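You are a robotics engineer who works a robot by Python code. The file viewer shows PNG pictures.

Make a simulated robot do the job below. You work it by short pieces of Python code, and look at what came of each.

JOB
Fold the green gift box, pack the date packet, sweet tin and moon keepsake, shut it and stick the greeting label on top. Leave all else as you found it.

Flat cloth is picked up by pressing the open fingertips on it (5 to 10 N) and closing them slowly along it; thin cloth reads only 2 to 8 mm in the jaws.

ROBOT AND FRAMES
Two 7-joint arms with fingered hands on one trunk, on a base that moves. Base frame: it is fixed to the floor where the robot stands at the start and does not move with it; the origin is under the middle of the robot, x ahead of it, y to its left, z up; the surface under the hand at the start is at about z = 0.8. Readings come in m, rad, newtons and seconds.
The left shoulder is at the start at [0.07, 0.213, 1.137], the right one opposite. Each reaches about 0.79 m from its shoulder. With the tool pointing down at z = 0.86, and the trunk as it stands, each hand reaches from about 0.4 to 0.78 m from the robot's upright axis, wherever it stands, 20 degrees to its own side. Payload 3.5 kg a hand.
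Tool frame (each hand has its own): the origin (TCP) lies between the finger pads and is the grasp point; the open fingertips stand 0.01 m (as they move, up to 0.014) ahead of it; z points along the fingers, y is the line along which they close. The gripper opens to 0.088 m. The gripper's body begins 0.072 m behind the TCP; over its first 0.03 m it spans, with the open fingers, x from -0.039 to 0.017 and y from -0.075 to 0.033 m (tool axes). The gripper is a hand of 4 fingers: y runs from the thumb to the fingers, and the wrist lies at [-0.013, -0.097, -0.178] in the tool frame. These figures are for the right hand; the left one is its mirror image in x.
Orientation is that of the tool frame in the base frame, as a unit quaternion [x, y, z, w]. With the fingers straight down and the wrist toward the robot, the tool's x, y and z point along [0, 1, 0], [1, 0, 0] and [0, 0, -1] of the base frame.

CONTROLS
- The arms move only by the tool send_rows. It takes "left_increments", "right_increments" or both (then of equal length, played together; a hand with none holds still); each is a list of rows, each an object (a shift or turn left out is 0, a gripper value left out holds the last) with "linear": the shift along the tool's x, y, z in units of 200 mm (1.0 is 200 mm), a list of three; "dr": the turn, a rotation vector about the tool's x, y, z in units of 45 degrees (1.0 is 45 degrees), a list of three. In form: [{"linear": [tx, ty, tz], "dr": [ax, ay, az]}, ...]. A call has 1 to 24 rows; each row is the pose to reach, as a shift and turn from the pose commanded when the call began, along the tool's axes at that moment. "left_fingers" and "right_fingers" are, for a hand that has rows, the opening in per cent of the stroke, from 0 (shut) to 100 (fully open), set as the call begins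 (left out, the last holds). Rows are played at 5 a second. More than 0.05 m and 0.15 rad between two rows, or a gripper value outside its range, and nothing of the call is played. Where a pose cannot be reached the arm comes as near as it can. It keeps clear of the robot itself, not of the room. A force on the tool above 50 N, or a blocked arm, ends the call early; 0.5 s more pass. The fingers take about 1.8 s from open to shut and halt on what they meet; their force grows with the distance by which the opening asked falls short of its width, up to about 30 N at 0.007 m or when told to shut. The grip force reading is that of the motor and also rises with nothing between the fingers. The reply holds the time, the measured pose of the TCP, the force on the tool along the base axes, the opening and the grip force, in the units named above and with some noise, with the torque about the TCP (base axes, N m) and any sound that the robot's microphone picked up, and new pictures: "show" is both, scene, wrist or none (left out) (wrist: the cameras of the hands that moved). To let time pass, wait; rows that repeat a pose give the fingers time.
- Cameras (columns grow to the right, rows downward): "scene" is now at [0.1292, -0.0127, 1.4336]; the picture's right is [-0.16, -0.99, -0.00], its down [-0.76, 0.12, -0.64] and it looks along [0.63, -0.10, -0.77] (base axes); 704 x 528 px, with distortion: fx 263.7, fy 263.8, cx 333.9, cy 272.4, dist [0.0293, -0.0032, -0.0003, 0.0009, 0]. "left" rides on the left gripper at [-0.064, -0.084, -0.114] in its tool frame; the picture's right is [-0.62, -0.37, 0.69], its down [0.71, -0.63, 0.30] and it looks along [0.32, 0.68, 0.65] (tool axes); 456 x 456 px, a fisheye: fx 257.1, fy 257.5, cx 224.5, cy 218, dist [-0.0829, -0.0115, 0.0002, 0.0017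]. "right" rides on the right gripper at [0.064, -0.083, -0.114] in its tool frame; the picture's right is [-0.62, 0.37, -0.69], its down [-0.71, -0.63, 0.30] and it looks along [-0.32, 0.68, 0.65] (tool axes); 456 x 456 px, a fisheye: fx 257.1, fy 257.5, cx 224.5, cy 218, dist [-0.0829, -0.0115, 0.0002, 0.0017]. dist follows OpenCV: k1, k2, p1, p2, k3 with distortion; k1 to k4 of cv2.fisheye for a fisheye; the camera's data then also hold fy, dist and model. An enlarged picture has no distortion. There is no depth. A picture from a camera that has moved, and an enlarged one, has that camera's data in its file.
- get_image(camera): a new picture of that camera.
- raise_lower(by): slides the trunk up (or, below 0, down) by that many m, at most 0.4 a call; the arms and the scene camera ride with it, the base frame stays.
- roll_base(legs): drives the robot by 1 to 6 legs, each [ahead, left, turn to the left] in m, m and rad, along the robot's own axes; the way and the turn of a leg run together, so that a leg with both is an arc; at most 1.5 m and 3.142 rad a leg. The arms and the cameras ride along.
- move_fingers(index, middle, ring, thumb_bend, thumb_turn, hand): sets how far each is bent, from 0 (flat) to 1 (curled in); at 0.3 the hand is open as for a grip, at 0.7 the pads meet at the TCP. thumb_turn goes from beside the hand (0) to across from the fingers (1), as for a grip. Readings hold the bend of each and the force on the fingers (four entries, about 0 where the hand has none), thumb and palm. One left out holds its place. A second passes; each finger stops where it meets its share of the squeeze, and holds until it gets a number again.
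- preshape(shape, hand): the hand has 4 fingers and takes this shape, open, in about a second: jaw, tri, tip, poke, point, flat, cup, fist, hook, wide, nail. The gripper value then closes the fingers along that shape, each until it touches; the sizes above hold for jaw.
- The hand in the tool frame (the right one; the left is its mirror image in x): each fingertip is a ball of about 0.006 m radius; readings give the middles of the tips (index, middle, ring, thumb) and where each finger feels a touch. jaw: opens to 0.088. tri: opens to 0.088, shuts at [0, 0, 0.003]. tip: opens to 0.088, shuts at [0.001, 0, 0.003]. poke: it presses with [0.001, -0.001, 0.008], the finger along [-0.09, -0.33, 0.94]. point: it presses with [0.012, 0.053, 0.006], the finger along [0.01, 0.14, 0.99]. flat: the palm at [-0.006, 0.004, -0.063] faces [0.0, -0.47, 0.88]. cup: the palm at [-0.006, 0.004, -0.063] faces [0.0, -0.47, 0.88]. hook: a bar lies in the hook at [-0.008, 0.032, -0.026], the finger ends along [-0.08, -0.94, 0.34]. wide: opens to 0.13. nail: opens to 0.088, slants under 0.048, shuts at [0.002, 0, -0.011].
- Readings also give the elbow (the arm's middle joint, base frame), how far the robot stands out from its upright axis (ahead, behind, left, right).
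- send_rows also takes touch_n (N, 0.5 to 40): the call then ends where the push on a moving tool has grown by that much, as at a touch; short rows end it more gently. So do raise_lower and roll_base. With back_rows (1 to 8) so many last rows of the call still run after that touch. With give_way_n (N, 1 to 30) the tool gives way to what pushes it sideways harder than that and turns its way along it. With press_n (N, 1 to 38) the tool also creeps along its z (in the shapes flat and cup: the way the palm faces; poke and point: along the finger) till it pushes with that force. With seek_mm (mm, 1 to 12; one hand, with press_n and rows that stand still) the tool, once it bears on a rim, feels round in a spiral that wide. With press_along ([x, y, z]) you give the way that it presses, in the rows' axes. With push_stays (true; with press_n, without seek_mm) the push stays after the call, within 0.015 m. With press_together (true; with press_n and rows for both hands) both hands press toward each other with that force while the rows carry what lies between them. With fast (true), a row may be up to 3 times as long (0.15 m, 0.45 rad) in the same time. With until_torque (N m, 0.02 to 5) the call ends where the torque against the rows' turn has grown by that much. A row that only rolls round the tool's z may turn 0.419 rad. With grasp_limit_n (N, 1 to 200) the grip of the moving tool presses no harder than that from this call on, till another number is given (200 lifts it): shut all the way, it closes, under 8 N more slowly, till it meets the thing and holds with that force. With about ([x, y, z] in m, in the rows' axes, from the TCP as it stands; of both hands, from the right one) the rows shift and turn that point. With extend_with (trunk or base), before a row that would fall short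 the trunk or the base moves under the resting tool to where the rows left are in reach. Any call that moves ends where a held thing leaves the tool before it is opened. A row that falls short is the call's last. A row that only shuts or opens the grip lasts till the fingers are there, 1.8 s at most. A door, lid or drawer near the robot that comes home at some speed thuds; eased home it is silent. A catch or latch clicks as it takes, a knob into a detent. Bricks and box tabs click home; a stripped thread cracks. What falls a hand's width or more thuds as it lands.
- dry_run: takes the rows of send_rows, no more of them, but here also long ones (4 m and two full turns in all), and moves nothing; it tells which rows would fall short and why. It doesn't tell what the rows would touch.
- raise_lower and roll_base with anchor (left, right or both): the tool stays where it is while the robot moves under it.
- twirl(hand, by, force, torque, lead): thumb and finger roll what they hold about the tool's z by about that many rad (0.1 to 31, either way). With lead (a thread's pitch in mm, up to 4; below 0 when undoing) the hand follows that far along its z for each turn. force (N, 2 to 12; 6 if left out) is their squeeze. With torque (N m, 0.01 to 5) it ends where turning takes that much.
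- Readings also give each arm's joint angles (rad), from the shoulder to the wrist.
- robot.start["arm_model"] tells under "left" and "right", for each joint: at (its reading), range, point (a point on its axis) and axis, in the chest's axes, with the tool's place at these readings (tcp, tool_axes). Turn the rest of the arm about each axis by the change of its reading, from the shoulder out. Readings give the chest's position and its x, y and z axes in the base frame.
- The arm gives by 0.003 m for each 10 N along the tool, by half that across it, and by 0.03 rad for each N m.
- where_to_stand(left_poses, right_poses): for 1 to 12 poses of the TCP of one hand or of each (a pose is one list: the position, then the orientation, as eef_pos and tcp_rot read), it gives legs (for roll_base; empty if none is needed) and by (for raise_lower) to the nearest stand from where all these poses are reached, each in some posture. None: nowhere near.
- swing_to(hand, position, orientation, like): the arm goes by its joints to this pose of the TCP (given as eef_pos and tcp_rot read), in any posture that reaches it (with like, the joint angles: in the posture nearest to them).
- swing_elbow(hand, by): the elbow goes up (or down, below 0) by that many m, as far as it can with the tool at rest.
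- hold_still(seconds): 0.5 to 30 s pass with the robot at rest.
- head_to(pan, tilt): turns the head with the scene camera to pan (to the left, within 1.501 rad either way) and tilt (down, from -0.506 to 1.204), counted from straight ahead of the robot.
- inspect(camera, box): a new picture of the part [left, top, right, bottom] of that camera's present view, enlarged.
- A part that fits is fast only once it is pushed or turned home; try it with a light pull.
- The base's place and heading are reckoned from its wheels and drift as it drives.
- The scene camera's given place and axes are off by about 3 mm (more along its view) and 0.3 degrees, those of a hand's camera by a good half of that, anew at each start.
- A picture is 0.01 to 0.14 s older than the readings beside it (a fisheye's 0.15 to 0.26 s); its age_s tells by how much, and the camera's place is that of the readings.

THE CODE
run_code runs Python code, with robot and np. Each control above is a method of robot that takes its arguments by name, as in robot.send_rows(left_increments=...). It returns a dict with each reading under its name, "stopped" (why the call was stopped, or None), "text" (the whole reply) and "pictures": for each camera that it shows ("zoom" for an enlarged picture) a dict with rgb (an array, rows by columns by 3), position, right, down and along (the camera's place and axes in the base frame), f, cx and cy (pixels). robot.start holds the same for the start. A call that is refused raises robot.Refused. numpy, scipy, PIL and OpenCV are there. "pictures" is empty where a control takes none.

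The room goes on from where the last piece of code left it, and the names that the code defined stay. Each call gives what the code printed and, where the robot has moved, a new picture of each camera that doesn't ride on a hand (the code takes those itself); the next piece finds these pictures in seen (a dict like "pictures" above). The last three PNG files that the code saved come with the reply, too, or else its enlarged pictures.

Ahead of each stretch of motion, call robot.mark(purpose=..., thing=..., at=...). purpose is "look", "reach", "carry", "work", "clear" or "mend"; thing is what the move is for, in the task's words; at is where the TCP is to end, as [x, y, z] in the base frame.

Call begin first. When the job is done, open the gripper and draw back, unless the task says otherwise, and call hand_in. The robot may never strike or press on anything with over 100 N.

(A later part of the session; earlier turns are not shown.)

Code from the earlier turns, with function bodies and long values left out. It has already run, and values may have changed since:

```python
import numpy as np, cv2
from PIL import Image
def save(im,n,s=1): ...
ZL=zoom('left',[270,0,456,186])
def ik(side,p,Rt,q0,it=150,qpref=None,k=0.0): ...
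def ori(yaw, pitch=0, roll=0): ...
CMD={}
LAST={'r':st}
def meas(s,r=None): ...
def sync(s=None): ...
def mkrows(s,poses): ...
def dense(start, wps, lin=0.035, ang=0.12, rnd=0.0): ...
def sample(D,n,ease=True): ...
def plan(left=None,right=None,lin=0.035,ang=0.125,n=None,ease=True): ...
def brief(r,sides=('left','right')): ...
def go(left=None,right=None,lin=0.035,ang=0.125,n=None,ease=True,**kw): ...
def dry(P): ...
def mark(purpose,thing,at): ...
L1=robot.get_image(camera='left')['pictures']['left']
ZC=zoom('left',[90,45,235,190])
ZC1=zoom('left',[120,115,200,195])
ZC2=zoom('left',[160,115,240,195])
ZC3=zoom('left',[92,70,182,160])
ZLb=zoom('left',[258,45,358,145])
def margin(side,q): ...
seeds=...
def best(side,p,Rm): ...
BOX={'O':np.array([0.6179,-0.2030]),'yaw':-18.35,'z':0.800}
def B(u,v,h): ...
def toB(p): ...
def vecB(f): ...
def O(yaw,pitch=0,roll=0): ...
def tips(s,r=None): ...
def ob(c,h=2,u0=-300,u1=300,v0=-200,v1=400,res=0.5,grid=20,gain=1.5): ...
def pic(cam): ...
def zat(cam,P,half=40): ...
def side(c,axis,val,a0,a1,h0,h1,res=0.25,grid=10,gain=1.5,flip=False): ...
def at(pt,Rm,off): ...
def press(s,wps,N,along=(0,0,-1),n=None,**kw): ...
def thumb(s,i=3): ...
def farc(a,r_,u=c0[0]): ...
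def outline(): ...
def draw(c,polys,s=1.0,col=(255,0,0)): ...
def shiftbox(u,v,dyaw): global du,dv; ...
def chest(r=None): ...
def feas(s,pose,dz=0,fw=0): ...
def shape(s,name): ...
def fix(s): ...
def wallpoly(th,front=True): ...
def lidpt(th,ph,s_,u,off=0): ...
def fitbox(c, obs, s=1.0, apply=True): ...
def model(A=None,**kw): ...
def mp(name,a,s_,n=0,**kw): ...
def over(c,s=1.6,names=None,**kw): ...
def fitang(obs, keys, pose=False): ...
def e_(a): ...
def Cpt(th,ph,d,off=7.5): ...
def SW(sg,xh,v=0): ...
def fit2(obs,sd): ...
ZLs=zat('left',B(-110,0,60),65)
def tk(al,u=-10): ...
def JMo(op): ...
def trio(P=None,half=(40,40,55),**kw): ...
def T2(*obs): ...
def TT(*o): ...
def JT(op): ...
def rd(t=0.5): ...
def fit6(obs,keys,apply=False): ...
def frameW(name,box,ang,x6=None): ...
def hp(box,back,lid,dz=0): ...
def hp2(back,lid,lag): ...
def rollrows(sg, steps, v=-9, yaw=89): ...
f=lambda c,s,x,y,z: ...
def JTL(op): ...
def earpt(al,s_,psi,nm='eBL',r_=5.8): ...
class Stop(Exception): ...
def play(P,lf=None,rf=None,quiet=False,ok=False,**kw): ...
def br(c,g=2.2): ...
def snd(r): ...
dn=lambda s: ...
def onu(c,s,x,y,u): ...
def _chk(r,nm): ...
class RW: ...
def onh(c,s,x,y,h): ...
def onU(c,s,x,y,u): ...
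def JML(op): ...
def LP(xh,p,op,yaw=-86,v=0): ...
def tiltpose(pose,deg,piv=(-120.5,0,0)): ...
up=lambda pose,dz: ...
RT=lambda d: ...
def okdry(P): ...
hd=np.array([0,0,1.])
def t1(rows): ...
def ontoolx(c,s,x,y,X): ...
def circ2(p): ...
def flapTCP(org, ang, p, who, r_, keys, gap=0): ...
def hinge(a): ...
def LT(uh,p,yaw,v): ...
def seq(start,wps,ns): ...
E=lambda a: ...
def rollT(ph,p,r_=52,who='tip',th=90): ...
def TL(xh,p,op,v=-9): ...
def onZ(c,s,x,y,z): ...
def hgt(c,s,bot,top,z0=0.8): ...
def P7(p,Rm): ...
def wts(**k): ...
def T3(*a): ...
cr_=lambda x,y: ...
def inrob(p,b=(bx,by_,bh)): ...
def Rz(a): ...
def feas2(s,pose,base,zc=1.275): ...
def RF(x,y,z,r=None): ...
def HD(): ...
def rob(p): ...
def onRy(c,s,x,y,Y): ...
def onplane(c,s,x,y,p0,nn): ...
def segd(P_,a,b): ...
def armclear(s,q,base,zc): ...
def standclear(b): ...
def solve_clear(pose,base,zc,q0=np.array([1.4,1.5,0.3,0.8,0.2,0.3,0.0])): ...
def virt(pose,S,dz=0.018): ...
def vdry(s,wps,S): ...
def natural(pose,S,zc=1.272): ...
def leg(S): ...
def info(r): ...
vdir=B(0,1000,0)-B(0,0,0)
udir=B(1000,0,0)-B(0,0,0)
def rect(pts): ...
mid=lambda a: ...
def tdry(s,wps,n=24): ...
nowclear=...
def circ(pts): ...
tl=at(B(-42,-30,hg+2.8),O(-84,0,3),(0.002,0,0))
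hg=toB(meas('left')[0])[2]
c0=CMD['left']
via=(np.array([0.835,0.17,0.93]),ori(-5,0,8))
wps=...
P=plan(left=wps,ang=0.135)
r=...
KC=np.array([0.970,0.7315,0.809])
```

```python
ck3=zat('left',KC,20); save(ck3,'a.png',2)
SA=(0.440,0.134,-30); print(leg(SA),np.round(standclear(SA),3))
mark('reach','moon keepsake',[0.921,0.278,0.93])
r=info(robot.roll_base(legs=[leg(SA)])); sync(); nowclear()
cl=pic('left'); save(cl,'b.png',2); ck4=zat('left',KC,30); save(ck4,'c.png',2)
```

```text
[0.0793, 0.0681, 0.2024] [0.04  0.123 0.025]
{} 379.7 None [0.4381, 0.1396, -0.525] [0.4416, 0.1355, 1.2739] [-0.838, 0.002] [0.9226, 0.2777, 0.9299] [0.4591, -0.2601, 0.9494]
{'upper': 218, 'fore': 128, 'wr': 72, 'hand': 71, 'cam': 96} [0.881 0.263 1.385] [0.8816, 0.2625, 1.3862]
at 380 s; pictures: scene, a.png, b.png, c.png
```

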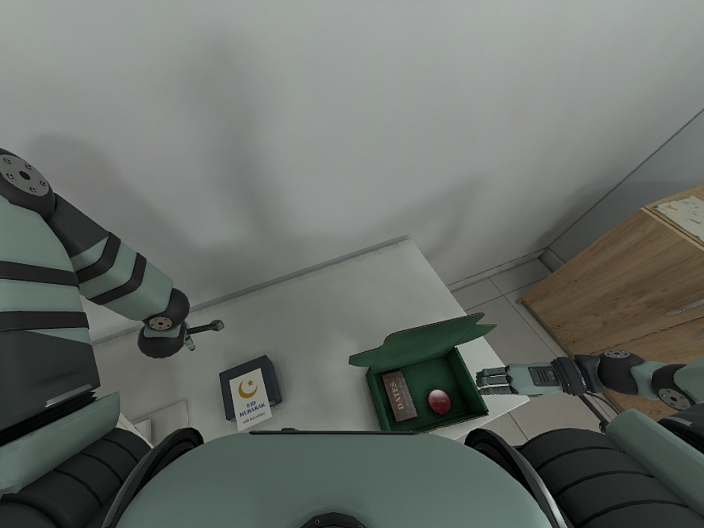

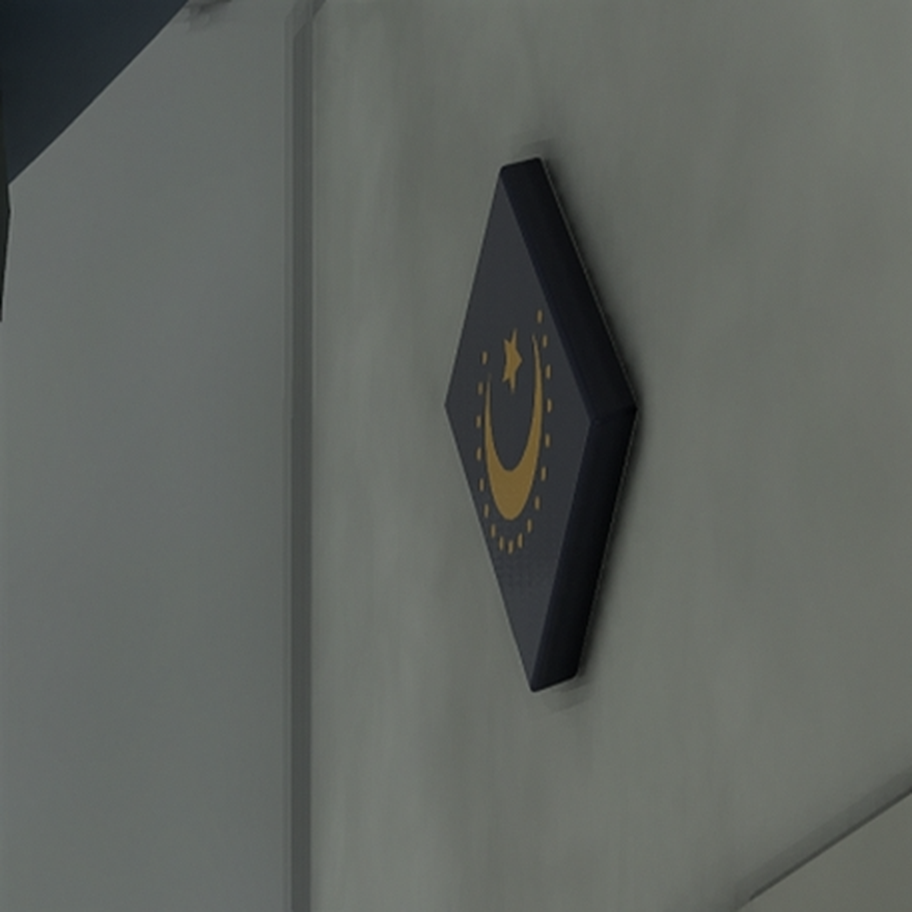

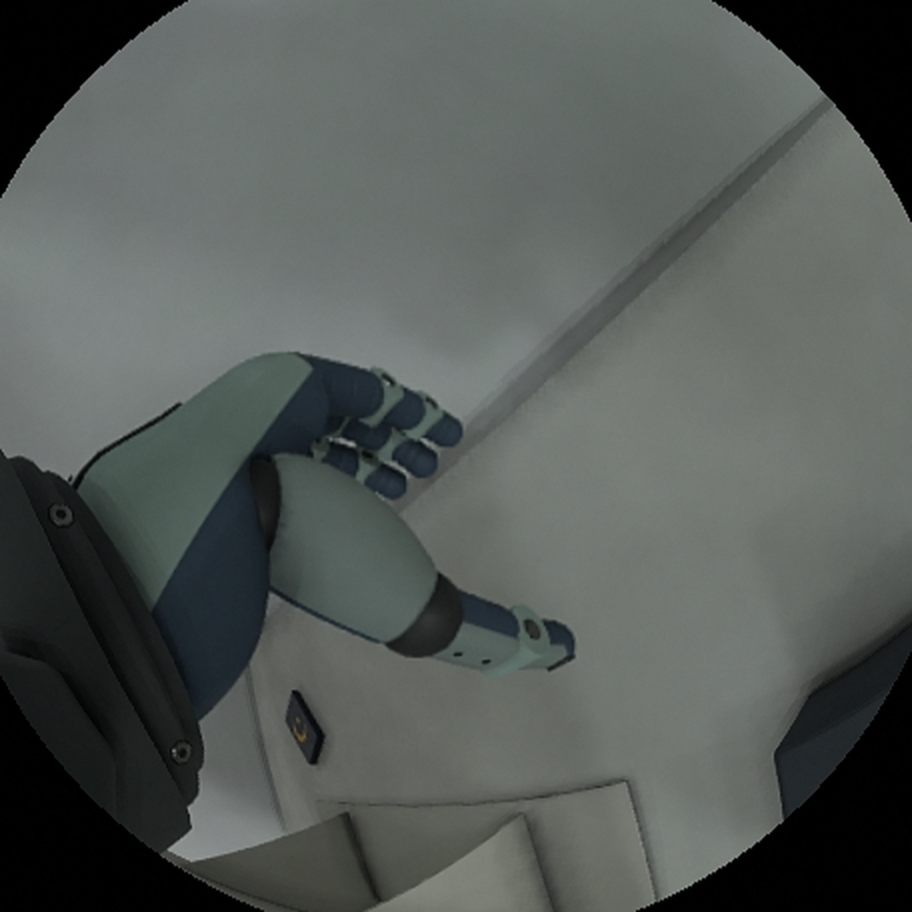

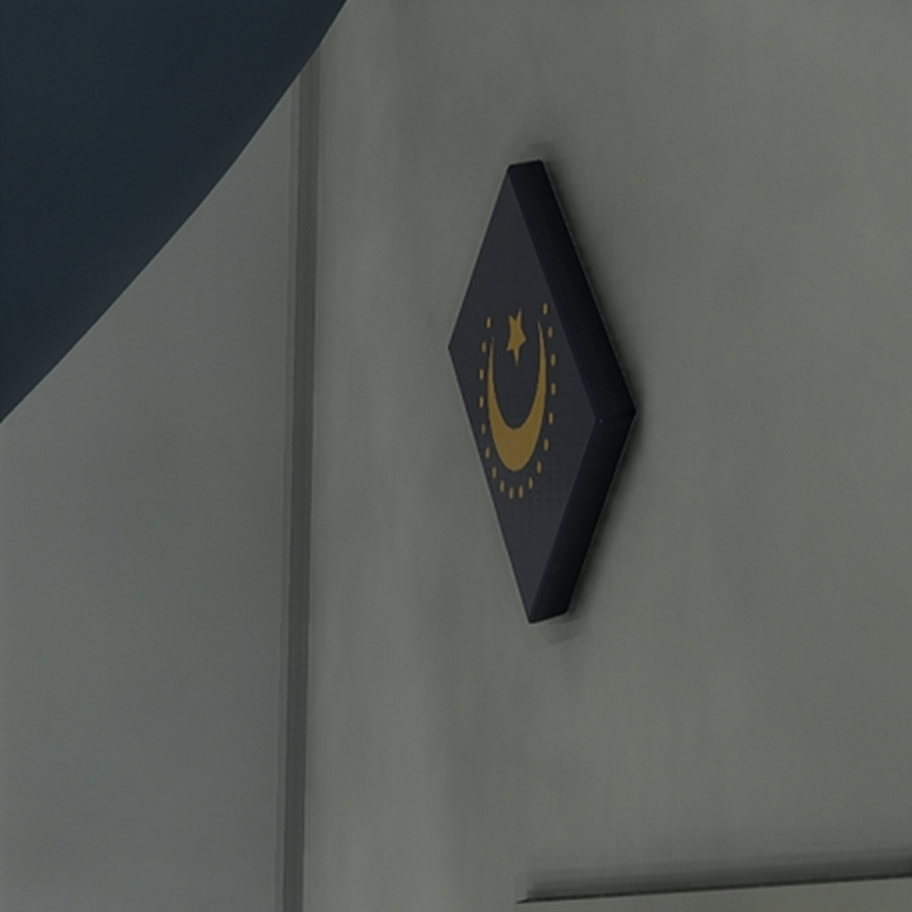

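```python
print(rect([onZ(ck3,2,*p,0.8088) for p in ((590,420),(500,166),(445,406),(531,691))]))
K4=rect([onZ(ck4,2,*p,0.8088) for p in ((599,421),(509,166),(448,347),(530,622))]); print(K4)
print('card plate',[onZ(cl,2,*p,0.803).round(3) for p in ((629,780),(318,801))])
KC=np.array([K4[0][0],K4[0][1],0.809]); KY=K4[2]
b_=(0.4416,0.1355,-30.08)
kp=at(KC,ori(KY,0,27),(0.003,0,0))
path=[(np.array([0.955,0.42,0.89]),ori(20,0,18)),(np.array([0.97,0.55,0.865]),ori(KY,0,26)),(kp[0]+np.array([0.012,-0.06,0.04]),kp[1]),up(kp,0.03),kp]
q0=np.array(LAST['r']['left_joint angles'])
for w in path:
    A=Rz(b_[2]); c=np.array([b_[0],b_[1],1.274]); q0,e1,e2=ik('left',A.T@(w[0]-c),A.T@w[1],q0,it=70,k=0.0)
    cl_,Pj=armclear('left',q0,b_,1.274); print(w[0].round(3),round(e1,4),{k:round(v*1000) for k,v in cl_.items()},q0.round(2),Pj[3])
print(tdry('left',path))
```

```text
(array([0.968, 0.735, 0.809]), np.float64(0.07816457624363285), np.float64(29.898665070762615), np.float64(0.053936889506254096), np.float64(121.16366882013854))
(array([0.969, 0.735, 0.809]), np.float64(0.07928189284406001), np.float64(30.18568297072413), np.float64(0.0544346629894353), np.float64(119.50459903387437))
card plate [array([0.818, 0.355, 0.803]), array([0.875, 0.764, 0.803])]
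[0.955 0.42  0.89 ] 0.0 {'upper': 198, 'fore': 78, 'wr': 49, 'hand': 50, 'cam': 104} [ 2.01  0.64 -0.19  2.06  0.59  0.68  0.33] [0.891 0.331 1.349]
[0.97  0.55  0.865] 0.0 {'upper': 174, 'fore': 85, 'wr': 82, 'hand': 84, 'cam': 136} [ 1.88  0.8  -0.31  1.71  0.48  0.47  0.18] [0.887 0.376 1.31 ]
[0.982 0.672 0.848] 0.0 {'upper': 144, 'fore': 67, 'wr': 76, 'hand': 90, 'cam': 144} [ 1.7   1.01 -0.37  1.31  0.19  0.31 -0.05] [0.865 0.432 1.266]
[0.97  0.732 0.838] 0.0 {'upper': 115, 'fore': 40, 'wr': 51, 'hand': 78, 'cam': 133} [ 1.48  1.12 -0.28  1.08  0.06  0.22 -0.1 ] [0.844 0.461 1.236]
[0.97  0.732 0.808] 0.0 {'upper': 81, 'fore': 28, 'wr': 57, 'hand': 93, 'cam': 148} [ 1.22  1.1  -0.08  0.94  0.06  0.19 -0.04] [0.838 0.458 1.202]
every row is in reach
at 380 s; pictures: scene
```

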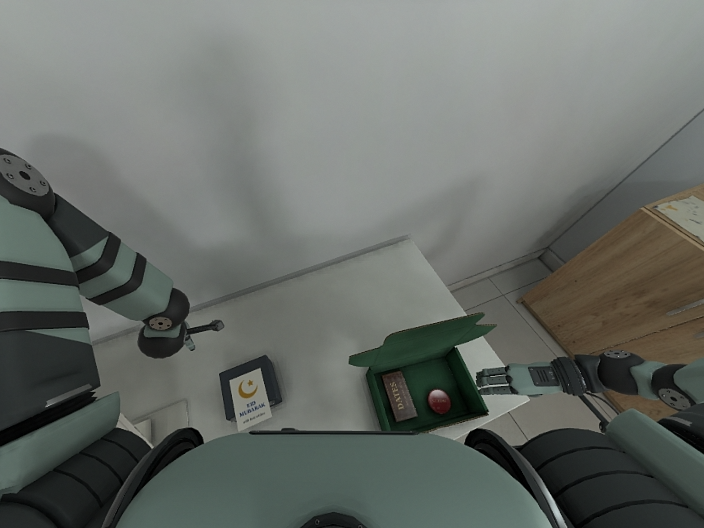

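```python
P=plan(left=path[:3])
if okdry(P):
    mark('reach','moon keepsake',kp[0])
    r=play(P,lf=77); nowclear(); print(r['left_fingertips'],r['chest position'])
    cl=pic('left'); save(cl,'b.png',2); ck5=zat('left',KC,70); save(ck5,'a.png',2)
```

```text
every row is in reach
left fingertips at the last pose, as now bent (base frame): [[1.02, 0.691, 0.843], [1.012, 0.702, 0.85], [1.007, 0.712, 0.859], [0.944, 0.652, 0.846]]
t 383.0 stopped: None
  left p [0.981 0.673 0.849] err mm [-1.   1.2  1.4] deg 0.3 F [0.4, 0.3, -0.5] open 0.0972 ff [0.0, 0.1, 0.1, 0.0, 0.0, 0.0] q [1.68, 0.99, -0.4, 1.31, 0.16, 0.31, -0.02]
  * left joints allow a turn about the tool's z of [1.047, -1.047]
{'upper': 143, 'fore': 65, 'wr': 73, 'hand': 87, 'cam': 141} [0.866 0.428 1.264] [0.8645, 0.4278, 1.2641]
[[-0.005, 0.0531, 0.0012], [0.0096, 0.0569, 0.0004], [0.0232, 0.0568, -0.0042], [-0.0007, -0.0571, -0.0021]] [0.4401, 0.136, 1.2736]
at 383 s; pictures: scene, b.png, a.png
```

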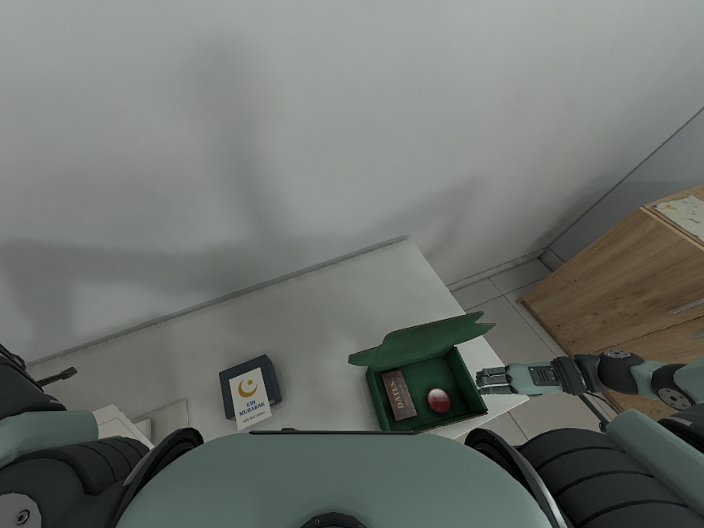

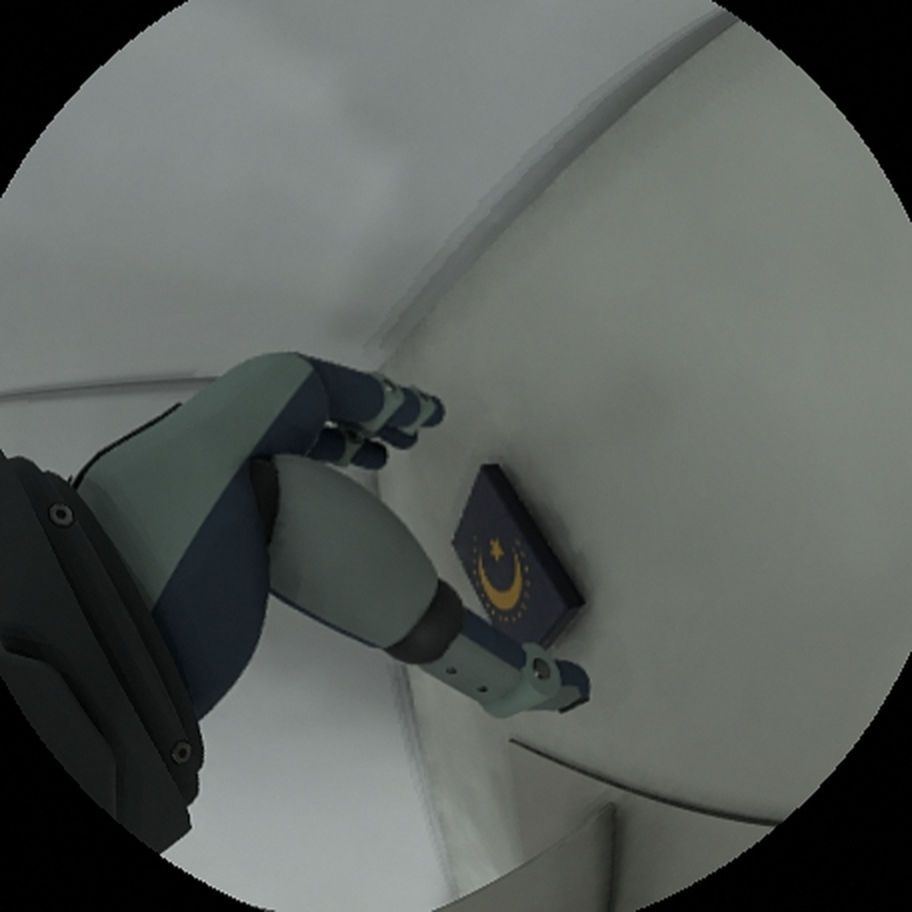

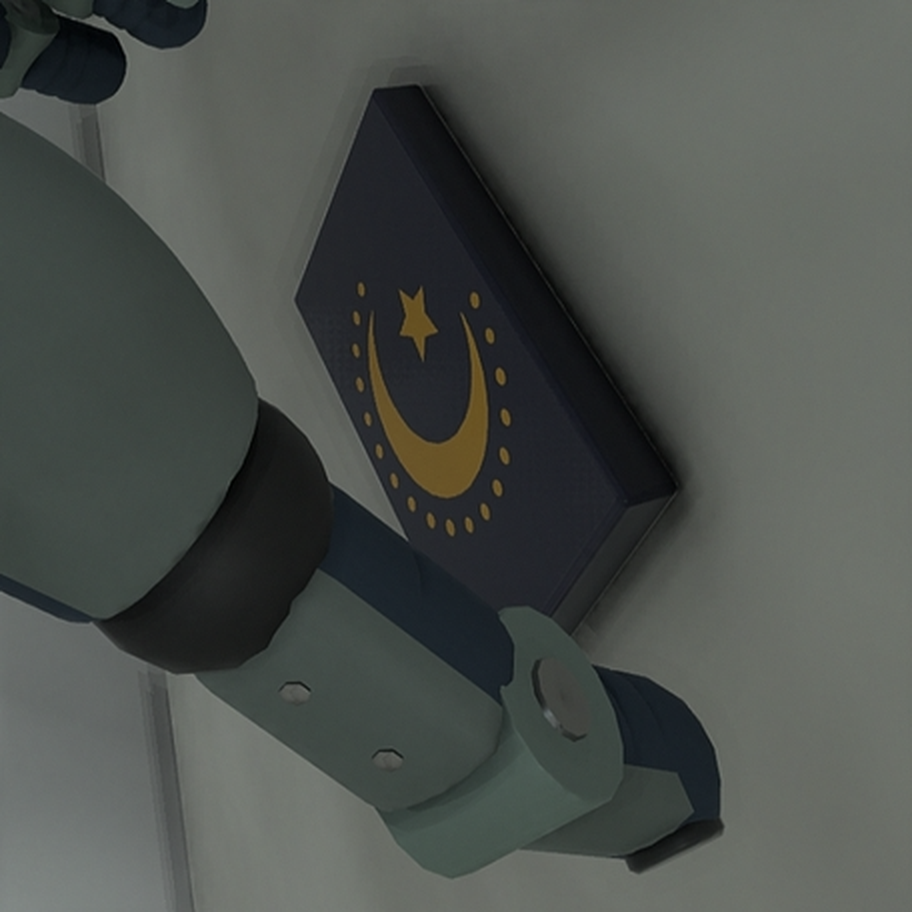

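```python
a_,b2,c_=[onZ(ck5,2,*p,0.8088) for p in ((625,503),(374,90),(296,300))]
KC=(a_+c_)/2; KY=np.degrees(np.arctan2(*(b2-a_)[1::-1])); print(KC,KY,np.linalg.norm(b2-a_),np.linalg.norm(c_-b2))
Rg=ori(KY,1.7,22); off=np.array([-0.0005,0,0.002]); kp=at([KC[0],KC[1],0.8063-0.0012+0.0],Rg,off)
for t in ((-0.005,0.045,0.0025),(0.009,0.045,0.0025),(0,-0.045,0.0015)): print((kp[0]+Rg@np.array(t)).round(4))
A=Rz(b_[2]); c=np.array([0.4401,0.136,1.2736]); q0,e1,e2=ik('left',A.T@(kp[0]-c),A.T@kp[1],np.array(LAST['r']['left_joint angles']),it=70,k=0.0); print({k:round(v*1000) for k,v in armclear('left',q0,(0.4401,0.136,b_[2]),1.2736)[0].items()})
P=plan(left=[up(kp,0.026),up(kp,0.001)],lin=0.02)
if okdry(P):
    mark('reach','moon keepsake',kp[0])
    r=play(P); nowclear(); print(tips('left')[:,2])
    cl=pic('left'); save(cl,'b.png',2)
```

```text
[0.969 0.734 0.809] 29.79686479619434 0.07860818813261564 0.054156753078208865
[1.01  0.753 0.804]
[1.004 0.764 0.809]
[0.93  0.712 0.804]
{'upper': 81, 'fore': 16, 'wr': 40, 'hand': 79, 'cam': 137}
every row is in reach
left fingertips at the last pose, as now bent (base frame): [[1.017, 0.757, 0.808], [1.013, 0.769, 0.814], [1.008, 0.78, 0.823], [0.92, 0.706, 0.809]]
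t 384.7 stopped: None
  left p [0.969 0.734 0.808] err mm [-0.   0.4 -0. ] deg 0.3 F [-0.2, -0.4, 0.4] open 0.0973 ff [0.0, 0.0, 0.1, 0.0, 0.0, 0.0] q [1.22, 1.13, -0.12, 0.95, -0.06, 0.24, 0.0]
  * left joints allow a turn about the tool's z of [0.524, -0.873]
{'upper': 81, 'fore': 15, 'wr': 38, 'hand': 77, 'cam': 136} [0.83  0.468 1.205] [0.8273, 0.466, 1.2078]
[ 8.4 13.1 22.5  8. ]
at 385 s; pictures: scene, b.png
```

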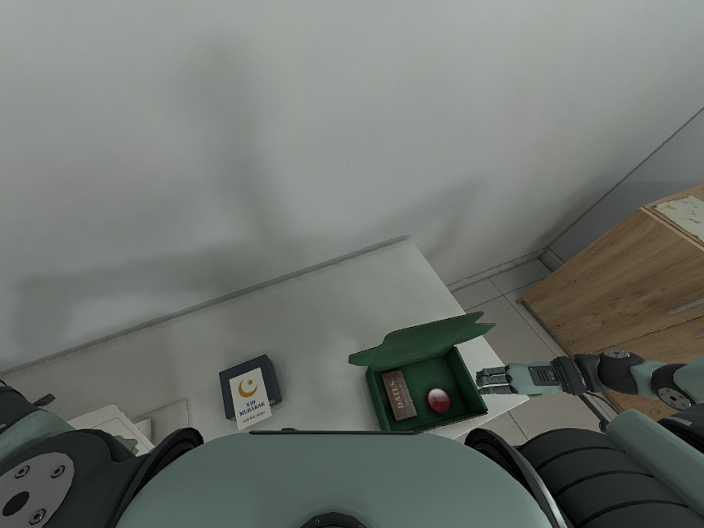

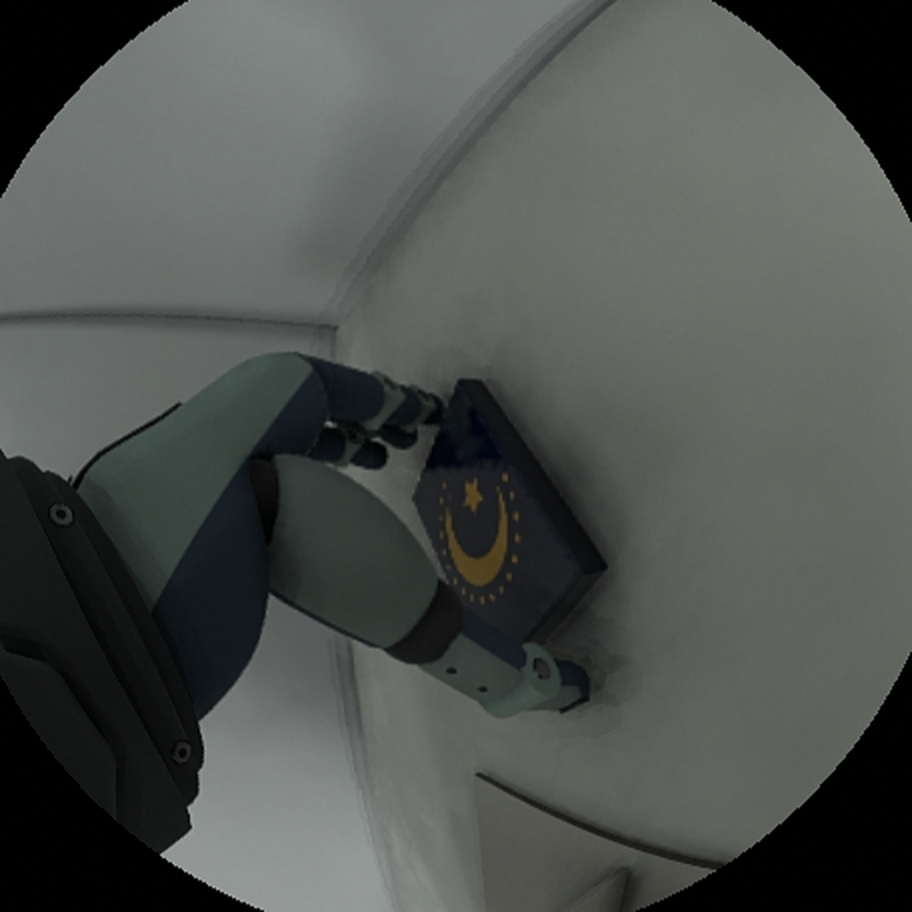

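```python
c0=CMD['left']; mark('reach','moon keepsake',c0[0])
r=play({'left':[c0]},lf=0,grasp_limit_n=10); print(tips('left')[:,2],r['left_fingertips'])
cl=pic('left'); save(cl,'b.png',2)
```

```text
t 385.8 stopped: None
  left p [0.969 0.734 0.809] err mm [-0.3  0.1  0.9] deg 0.3 F [0.7, 0.1, 1.3] open 0.0773 ff [1.5, 0.8, 0.0, 0.0, 0.9, 0.0] q [1.22, 1.13, -0.12, 0.95, -0.06, 0.24, 0.0]
  * left_mean force [0.44, 0.2, 0.98]
  * left_touch [[-0.0084, 0.0448, 0.0082], [0.0094, 0.0373, 0.0034], None, [-0.0008, -0.0428, -0.0032]]
  * right_mean force [-0.25, -0.22, -0.01]
  * left joints allow a turn about the tool's z of [0.524, -0.873]
[ 4.9 10.7 19.6  7. ] [[-0.0053, 0.0419, 0.0036], [0.0091, 0.0414, 0.0032], [0.0236, 0.0437, -0.0004], [-0.0001, -0.0507, 0.0005]]
at 386 s; pictures: scene, b.png
```

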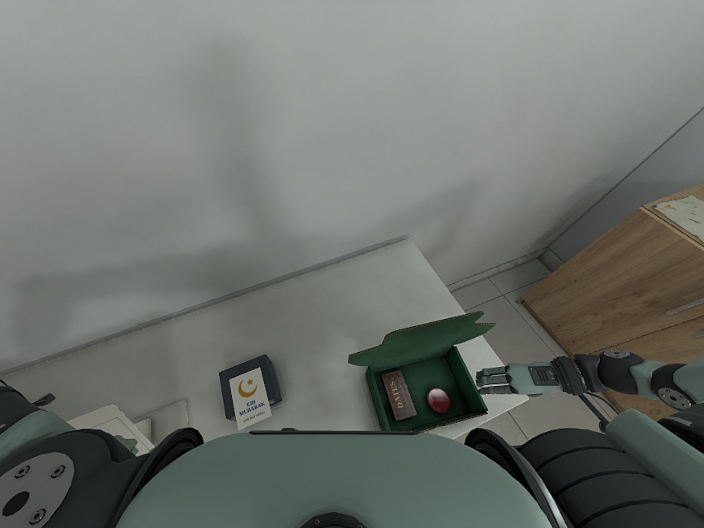

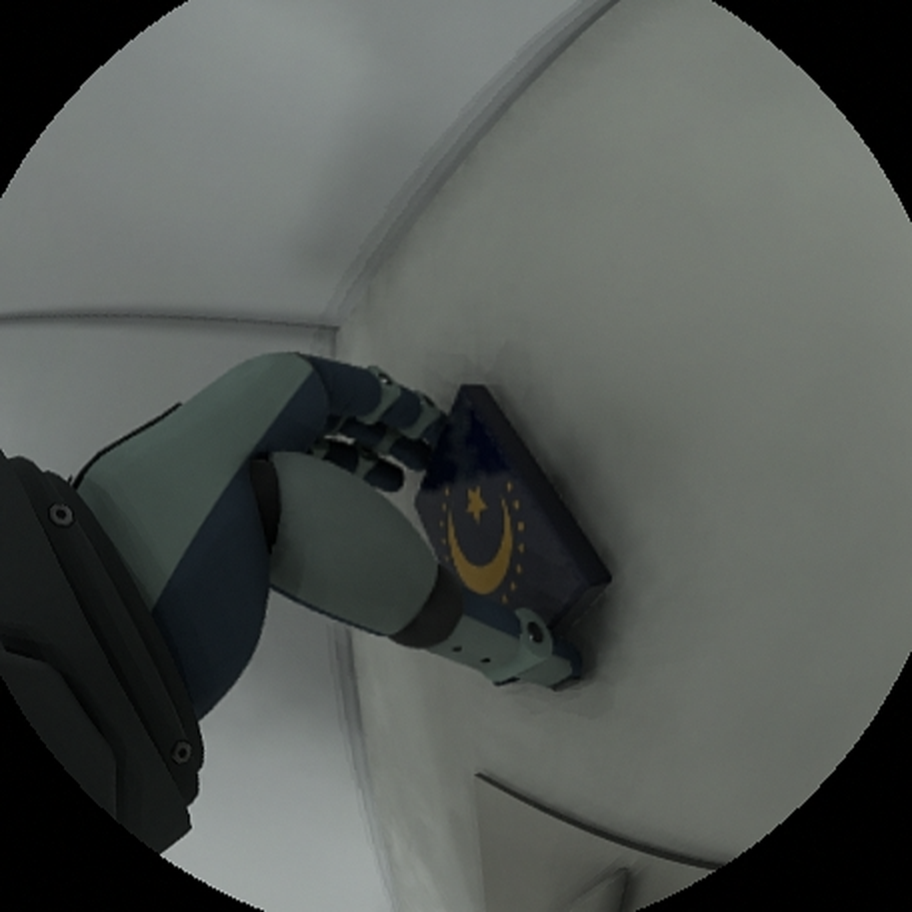

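```python
r=rd(0.8); brief(r,['left']); print(tips('left')[:,2],r['left_fingertips'])
cl=pic('left'); save(cl,'b.png',2)
```

```text
t 386.6 stopped: None
  left p [0.968 0.734 0.809] err mm [-0.8 -0.1  1. ] deg 0.3 F [0.1, -0.9, 2.2] open 0.0747 ff [8.5, 2.5, 0.0, 0.1, 9.3, 0.1] q [1.22, 1.13, -0.12, 0.96, -0.06, 0.24, -0.0]
  * left_mean force [-0.18, -0.89, 2.3]
  * left_touch [[-0.0045, 0.0399, 0.0026], [0.0087, 0.039, 0.0039], None, [-0.0004, -0.0425, -0.0012]]
  * right_mean force [-0.3, -0.11, 0.08]
[ 5.  11.2 18.4  6. ] [[-0.0053, 0.0419, 0.0036], [0.0093, 0.0432, 0.003], [0.023, 0.0359, 0.0006], [0.0001, -0.0472, 0.0018]]
at 387 s; pictures: scene, b.png
```

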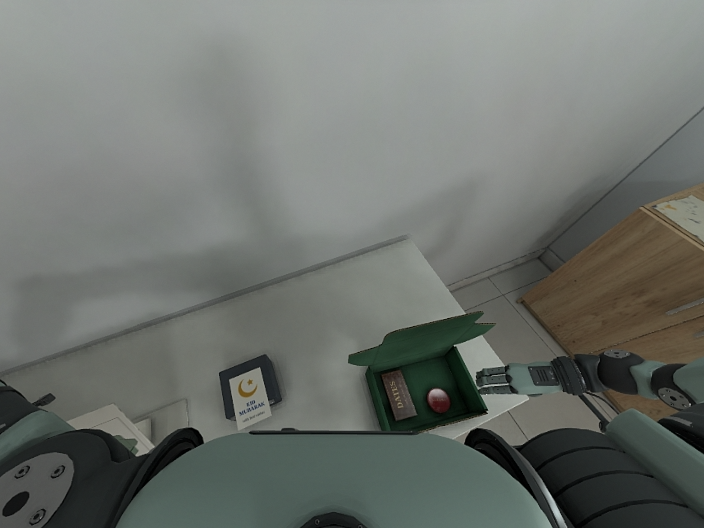

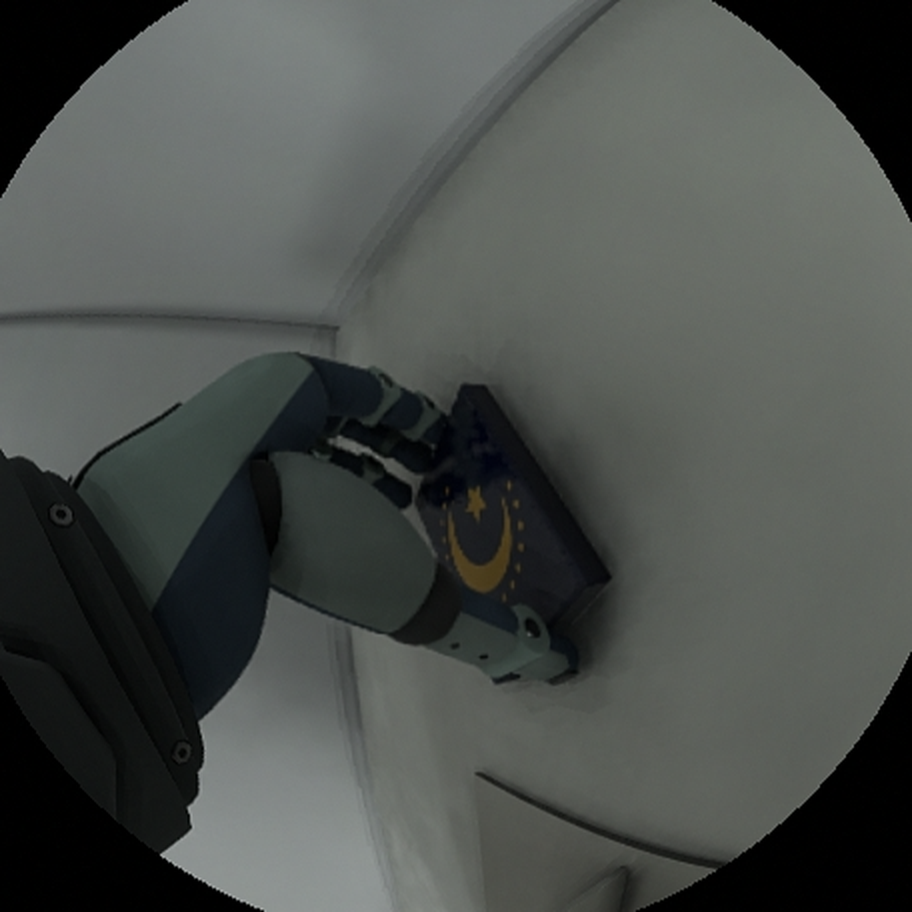

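```python
c0=CMD['left']; Rg=c0[1]
cp=(RF(0.38,0.33,0.945),ori(-10,3,22))
P1=seq(c0,[up(c0,0.004),up(c0,0.012),(c0[0]+np.array([0.003,-0.01,0.026]),Rg)],[1,1,1])
CM=CMD['left']; CMD['left']=P1[-1]
P2=plan(left=[(c0[0]+np.array([0.012,-0.06,0.042]),Rg),(np.array([0.975,0.55,0.87]),ori(28,2,24)),(np.array([0.965,0.42,0.895]),ori(18,2,22)),cp])['left']; CMD['left']=CM
P={'left':P1+P2}; print(len(P['left']),cp[0])
if okdry(P):
    mark('carry','moon keepsake',cp[0])
    r=play(P); nowclear(); print(r['left_fingertips'])
    cl=pic('left'); save(cl,'b.png',2)
```

```text
19 [0.932 0.235 0.945]
every row is in reach
left fingertips at the last pose, as now bent (base frame): [[0.973, 0.224, 0.943], [0.976, 0.237, 0.949], [0.97, 0.25, 0.956], [0.886, 0.244, 0.941]]
t 391.6 stopped: None
  left p [0.932 0.234 0.947] err mm [-0.2 -0.3  1.5] deg 0.4 F [0.2, -0.5, 0.2] open 0.0733 ff [6.2, 2.1, 0.0, 0.0, 8.2, 0.1] q [2.0, 0.14, 0.2, 2.33, 1.03, 0.74, 0.68]
  * left_touch [[-0.0044, 0.0378, 0.0018], [0.0088, 0.038, 0.0052], None, [-0.0005, -0.0422, -0.0027]]
  * left joints allow a turn about the tool's z of [0.0, -3.491]
{'upper': 227, 'fore': 180, 'wr': 123, 'hand': 121, 'cam': 143} [0.862 0.175 1.373] [0.8644, 0.1752, 1.3731]
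[[-0.0055, 0.0401, 0.0029], [0.0095, 0.0416, 0.0028], [0.023, 0.0359, 0.0006], [0.0012, -0.0476, 0.0022]]
at 392 s; pictures: scene, b.png
```

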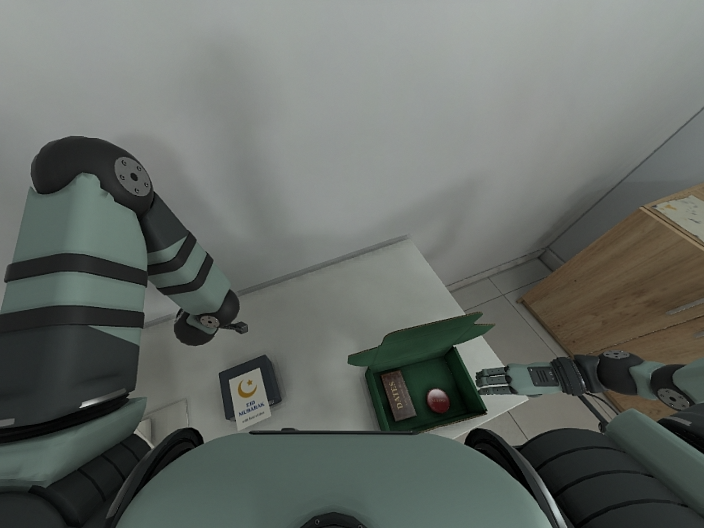

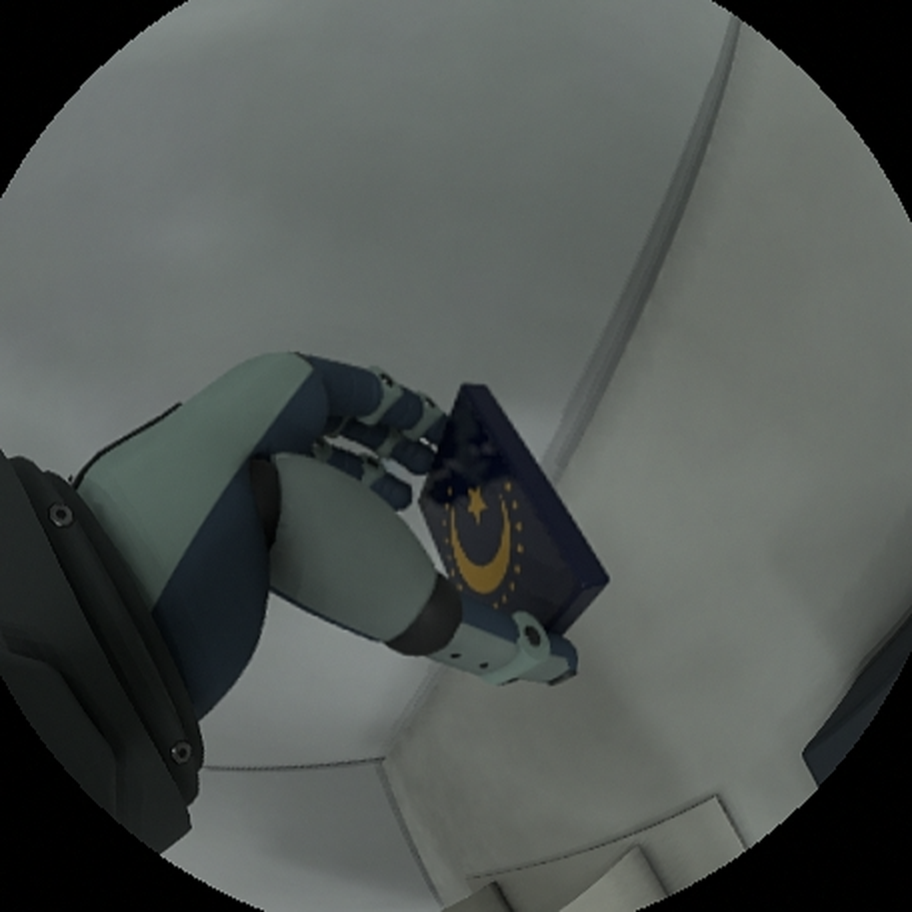

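```python
def HS(sg,a,g=0):
    a=np.radians(a); g=np.radians(g); y=sg*udir*np.cos(a)+vdir*np.sin(a); z=(-sg*udir*np.sin(a)+vdir*np.cos(a))*np.cos(g)-hd*np.sin(g)
    y/=np.linalg.norm(y); z/=np.linalg.norm(z); return np.array([np.cross(y,z),y,z]).T
def FT(sg,op=0.088): return np.array([sg*0.009,op/2+0.006,0.003])
tests=[('L clap0','left',at(B(165,95,165),HS(1,45,15),FT(1))),('L clap90','left',at(B(114,35,172),HS(1,45,15),FT(1))),('L low','left',at(B(116,-25,98),HS(1,45,15),FT(1))),
('R clap0','right',at(B(-165,95,165),HS(-1,45,15),FT(-1))),('R low','right',at(B(-116,-25,98),HS(-1,45,15),FT(-1))),
('R tuck0','right',at(B(-20,-62,222),O(10,85),FT(-1,0.02))),('R tuck1','right',at(B(-20,-68,100),O(10,60),FT(-1,0.02))),('R press','right',at(B(0,-55,82),O(15,30),FT(-1,0.02))),
('L label','left',(np.array([0.675,0.21,0.873]),ori(-7,75))),('L lay','left',(B(-20,-48,90),O(0,75))),('L lay2','left',(B(-20,-48,90),O(0,60))),('keep','left',(B(-40,32,14),O(-90,2,15)))]
for dv,zc in ((-420,1.274),(-480,1.274),(-480,1.17),(-540,1.17)):
    p=B(20,dv,0); S=(p[0],p[1],BOX['yaw']); print(dv,zc,np.round(S,3))
    print('  ',[(nm,(lambda f_:None if f_ is None else f_[0])(feas2(s,po,S,zc))) for nm,s,po in tests])
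```

```text
-420 1.274 [  0.134  -0.028 -16.658]
   [('L clap0', 0.33), ('L clap90', 0.31), ('L low', 0.31), ('R clap0', 0.34), ('R low', 0.3), ('R tuck0', None), ('R tuck1', None), ('R press', 0.2), ('L label', None), ('L lay', None), ('L lay2', None), ('keep', 0.53)]
-480 1.274 [  0.077  -0.011 -16.658]
   [('L clap0', 0.46), ('L clap90', 0.31), ('L low', 0.31), ('R clap0', 0.48), ('R low', 0.32), ('R tuck0', None), ('R tuck1', None), ('R press', 0.39), ('L label', None), ('L lay', None), ('L lay2', None), ('keep', 0.45)]
-480 1.17 [  0.077  -0.011 -16.658]
   [('L clap0', 0.38), ('L clap90', 0.2), ('L low', 0.25), ('R clap0', 0.37), ('R low', 0.2), ('R tuck0', None), ('R tuck1', None), ('R press', 0.23), ('L label', None), ('L lay', None), ('L lay2', None), ('keep', 0.58)]
-540 1.17 [  0.019   0.006 -16.658]
   [('L clap0', 0.59), ('L clap90', 0.4), ('L low', 0.32), ('R clap0', 0.58), ('R low', 0.34), ('R tuck0', None), ('R tuck1', None), ('R press', 0.4), ('L label', None), ('L lay', None), ('L lay2', None), ('keep', 0.46)]
at 392 s; pictures: none, as the robot has not moved
```

```python
print(seeds)
def fr(s,x,y,z,yaw,p,zc):
    f_=feas2(s,(np.array([x,y,z]),ori(yaw,p)),(0,0,0),zc); return '  - ' if f_ is None else '%.2f'%f_[0]
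for zc in (1.274,1.12,1.0):
    for p in (60,80):
        print('zc',zc,'pitch',p,'| y=0 yaw0:',[fr('left',x,0,0.88,0,p,zc) for x in (0.4,0.5,0.6)],'y=0 yaw-30:',[fr('left',x,0,0.88,-30,p,zc) for x in (0.4,0.5,0.6)],'y=.3 yaw0:',[fr('left',x,0.3,0.88,0,p,zc) for x in (0.4,0.5,0.6)])
```

```text
[array([ 2.916,  0.468,  0.316,  2.356,  0.539,  0.045, -0.122]), array([2.2, 0.8, 0.8, 1.8, 0.8, 0. , 0. ]), array([ 1.5,  1. ,  1.2,  1.6,  0.5, -0.5, -0.8]), array([ 1. ,  0.6,  0.6,  1.6,  0. , -0.8,  0. ]), array([ 2.4,  0.3,  0.2,  1.5,  0. ,  0. , -1. ])]
zc 1.274 pitch 60 | y=0 yaw0: ['  - ', '0.13', '0.27'] y=0 yaw-30: ['  - ', '  - ', '0.43'] y=.3 yaw0: ['  - ', '  - ', '0.47']
zc 1.274 pitch 80 | y=0 yaw0: ['  - ', '  - ', '  - '] y=0 yaw-30: ['  - ', '  - ', '  - '] y=.3 yaw0: ['  - ', '  - ', '0.31']
zc 1.12 pitch 60 | y=0 yaw0: ['  - ', '  - ', '0.36'] y=0 yaw-30: ['0.06', '0.36', '0.50'] y=.3 yaw0: ['  - ', '0.19', '0.34']
zc 1.12 pitch 80 | y=0 yaw0: ['  - ', '  - ', '  - '] y=0 yaw-30: ['0.21', '  - ', '  - '] y=.3 yaw0: ['0.21', '  - ', '  - ']
zc 1.0 pitch 60 | y=0 yaw0: ['  - ', '0.06', '0.40'] y=0 yaw-30: ['  - ', '0.29', '0.66'] y=.3 yaw0: ['  - ', '0.17', '0.54']
zc 1.0 pitch 80 | y=0 yaw0: ['0.30', '  - ', '0.12'] y=0 yaw-30: ['  - ', '0.34', '  - '] y=.3 yaw0: ['  - ', '  - ', '  - ']
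at 392 s; pictures: none, as the robot has not moved
```

```python
seeds0=list(seeds)
seeds=seeds0[:2]+[np.array(s_) for s_ in ([1.2,0.1,0,1.5,0,-1.5,0],[0.5,0.6,1.2,1.5,-0.8,-0.8,-1.0],[0.2,0.4,2.2,1.5,-0.3,0.3,-2.0],[1.5,1.,1.2,1.6,0.5,-0.5,-0.8])]
def fq(s,x,y,z,yaw,p,zc):
    f_=feas2(s,(np.array([x,y,z]),ori(yaw,p)),(0,0,0),zc); return None if f_ is None else (f_[0],f_[1])
for zc in (1.274,1.12):
    for p in (60,80):
        for y,yaw in ((0,0),(0.3,0)):
            print(zc,p,y,yaw,[fq('left',x,y,0.88,yaw,p,zc) for x in (0.5,0.62,0.74)])
```

```text
1.274 60 0 0 [(0.13, [1.22, -0.22, 0.39, 1.36, -0.03, 1.88, -0.47]), (0.25, [0.82, -0.15, 0.72, 0.45, -0.96, 1.02, -1.48]), None]
1.274 60 0.3 0 [(0.24, [0.24, 0.79, 1.82, 1.36, -1.23, 0.01, -2.15]), (0.4, [0.58, 0.56, 1.66, 0.82, -1.07, 0.06, -1.84]), None]
1.274 80 0 0 [None, None, None]
1.274 80 0.3 0 [None, (0.21, [0.79, 0.17, -0.05, 0.24, -0.02, 1.5, 0.15]), None]
1.12 60 0 0 [None, (0.35, [1.61, -0.05, 0.52, 1.49, -0.53, 1.58, -1.05]), (0.36, [1.29, -0.04, 0.89, 0.74, -0.51, 0.97, -1.29])]
1.12 60 0.3 0 [(0.27, [0.39, 1.17, 1.78, 2.04, -1.19, 0.3, -2.39]), (0.52, [0.83, 0.99, 1.58, 1.61, -0.95, 0.39, -2.07]), (0.76, [1.03, 0.66, 1.54, 0.97, -0.71, 0.26, -1.75])]
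1.12 80 0 0 [None, (0.17, [1.49, -0.23, 0.38, 1.24, 0.03, 1.83, -0.41]), None]
1.12 80 0.3 0 [(0.14, [0.18, 0.92, 2.02, 1.72, -1.33, -0.14, -2.35]), (0.24, [0.59, 0.72, 1.83, 1.22, -1.22, -0.03, -2.09]), (0.45, [1.25, 0.24, -0.02, 0.49, -0.52, 1.26, -0.31])]
at 392 s; pictures: none, as the robot has not moved
```

```python
def tile(ims,cols=2,w=600):
    ims=[Image.fromarray(i['rgb'] if isinstance(i,dict) else i) for i in ims]; ims=[i.resize((w,int(i.height*w/i.width)),Image.LANCZOS) for i in ims]
    rows=(len(ims)+cols-1)//cols; H_=max(i.height for i in ims); T=Image.new('RGB',(w*cols,H_*rows))
    for k,i in enumerate(ims): T.paste(i,((k%cols)*w,(k//cols)*H_))
    return T
tile([ZC,ZC1,ZC2,ZC3]).save('a.png'); tile([ZL,ZLb,ZLs,L1]).save('b.png')
```

```text
at 392 s; pictures: a.png, b.png
```

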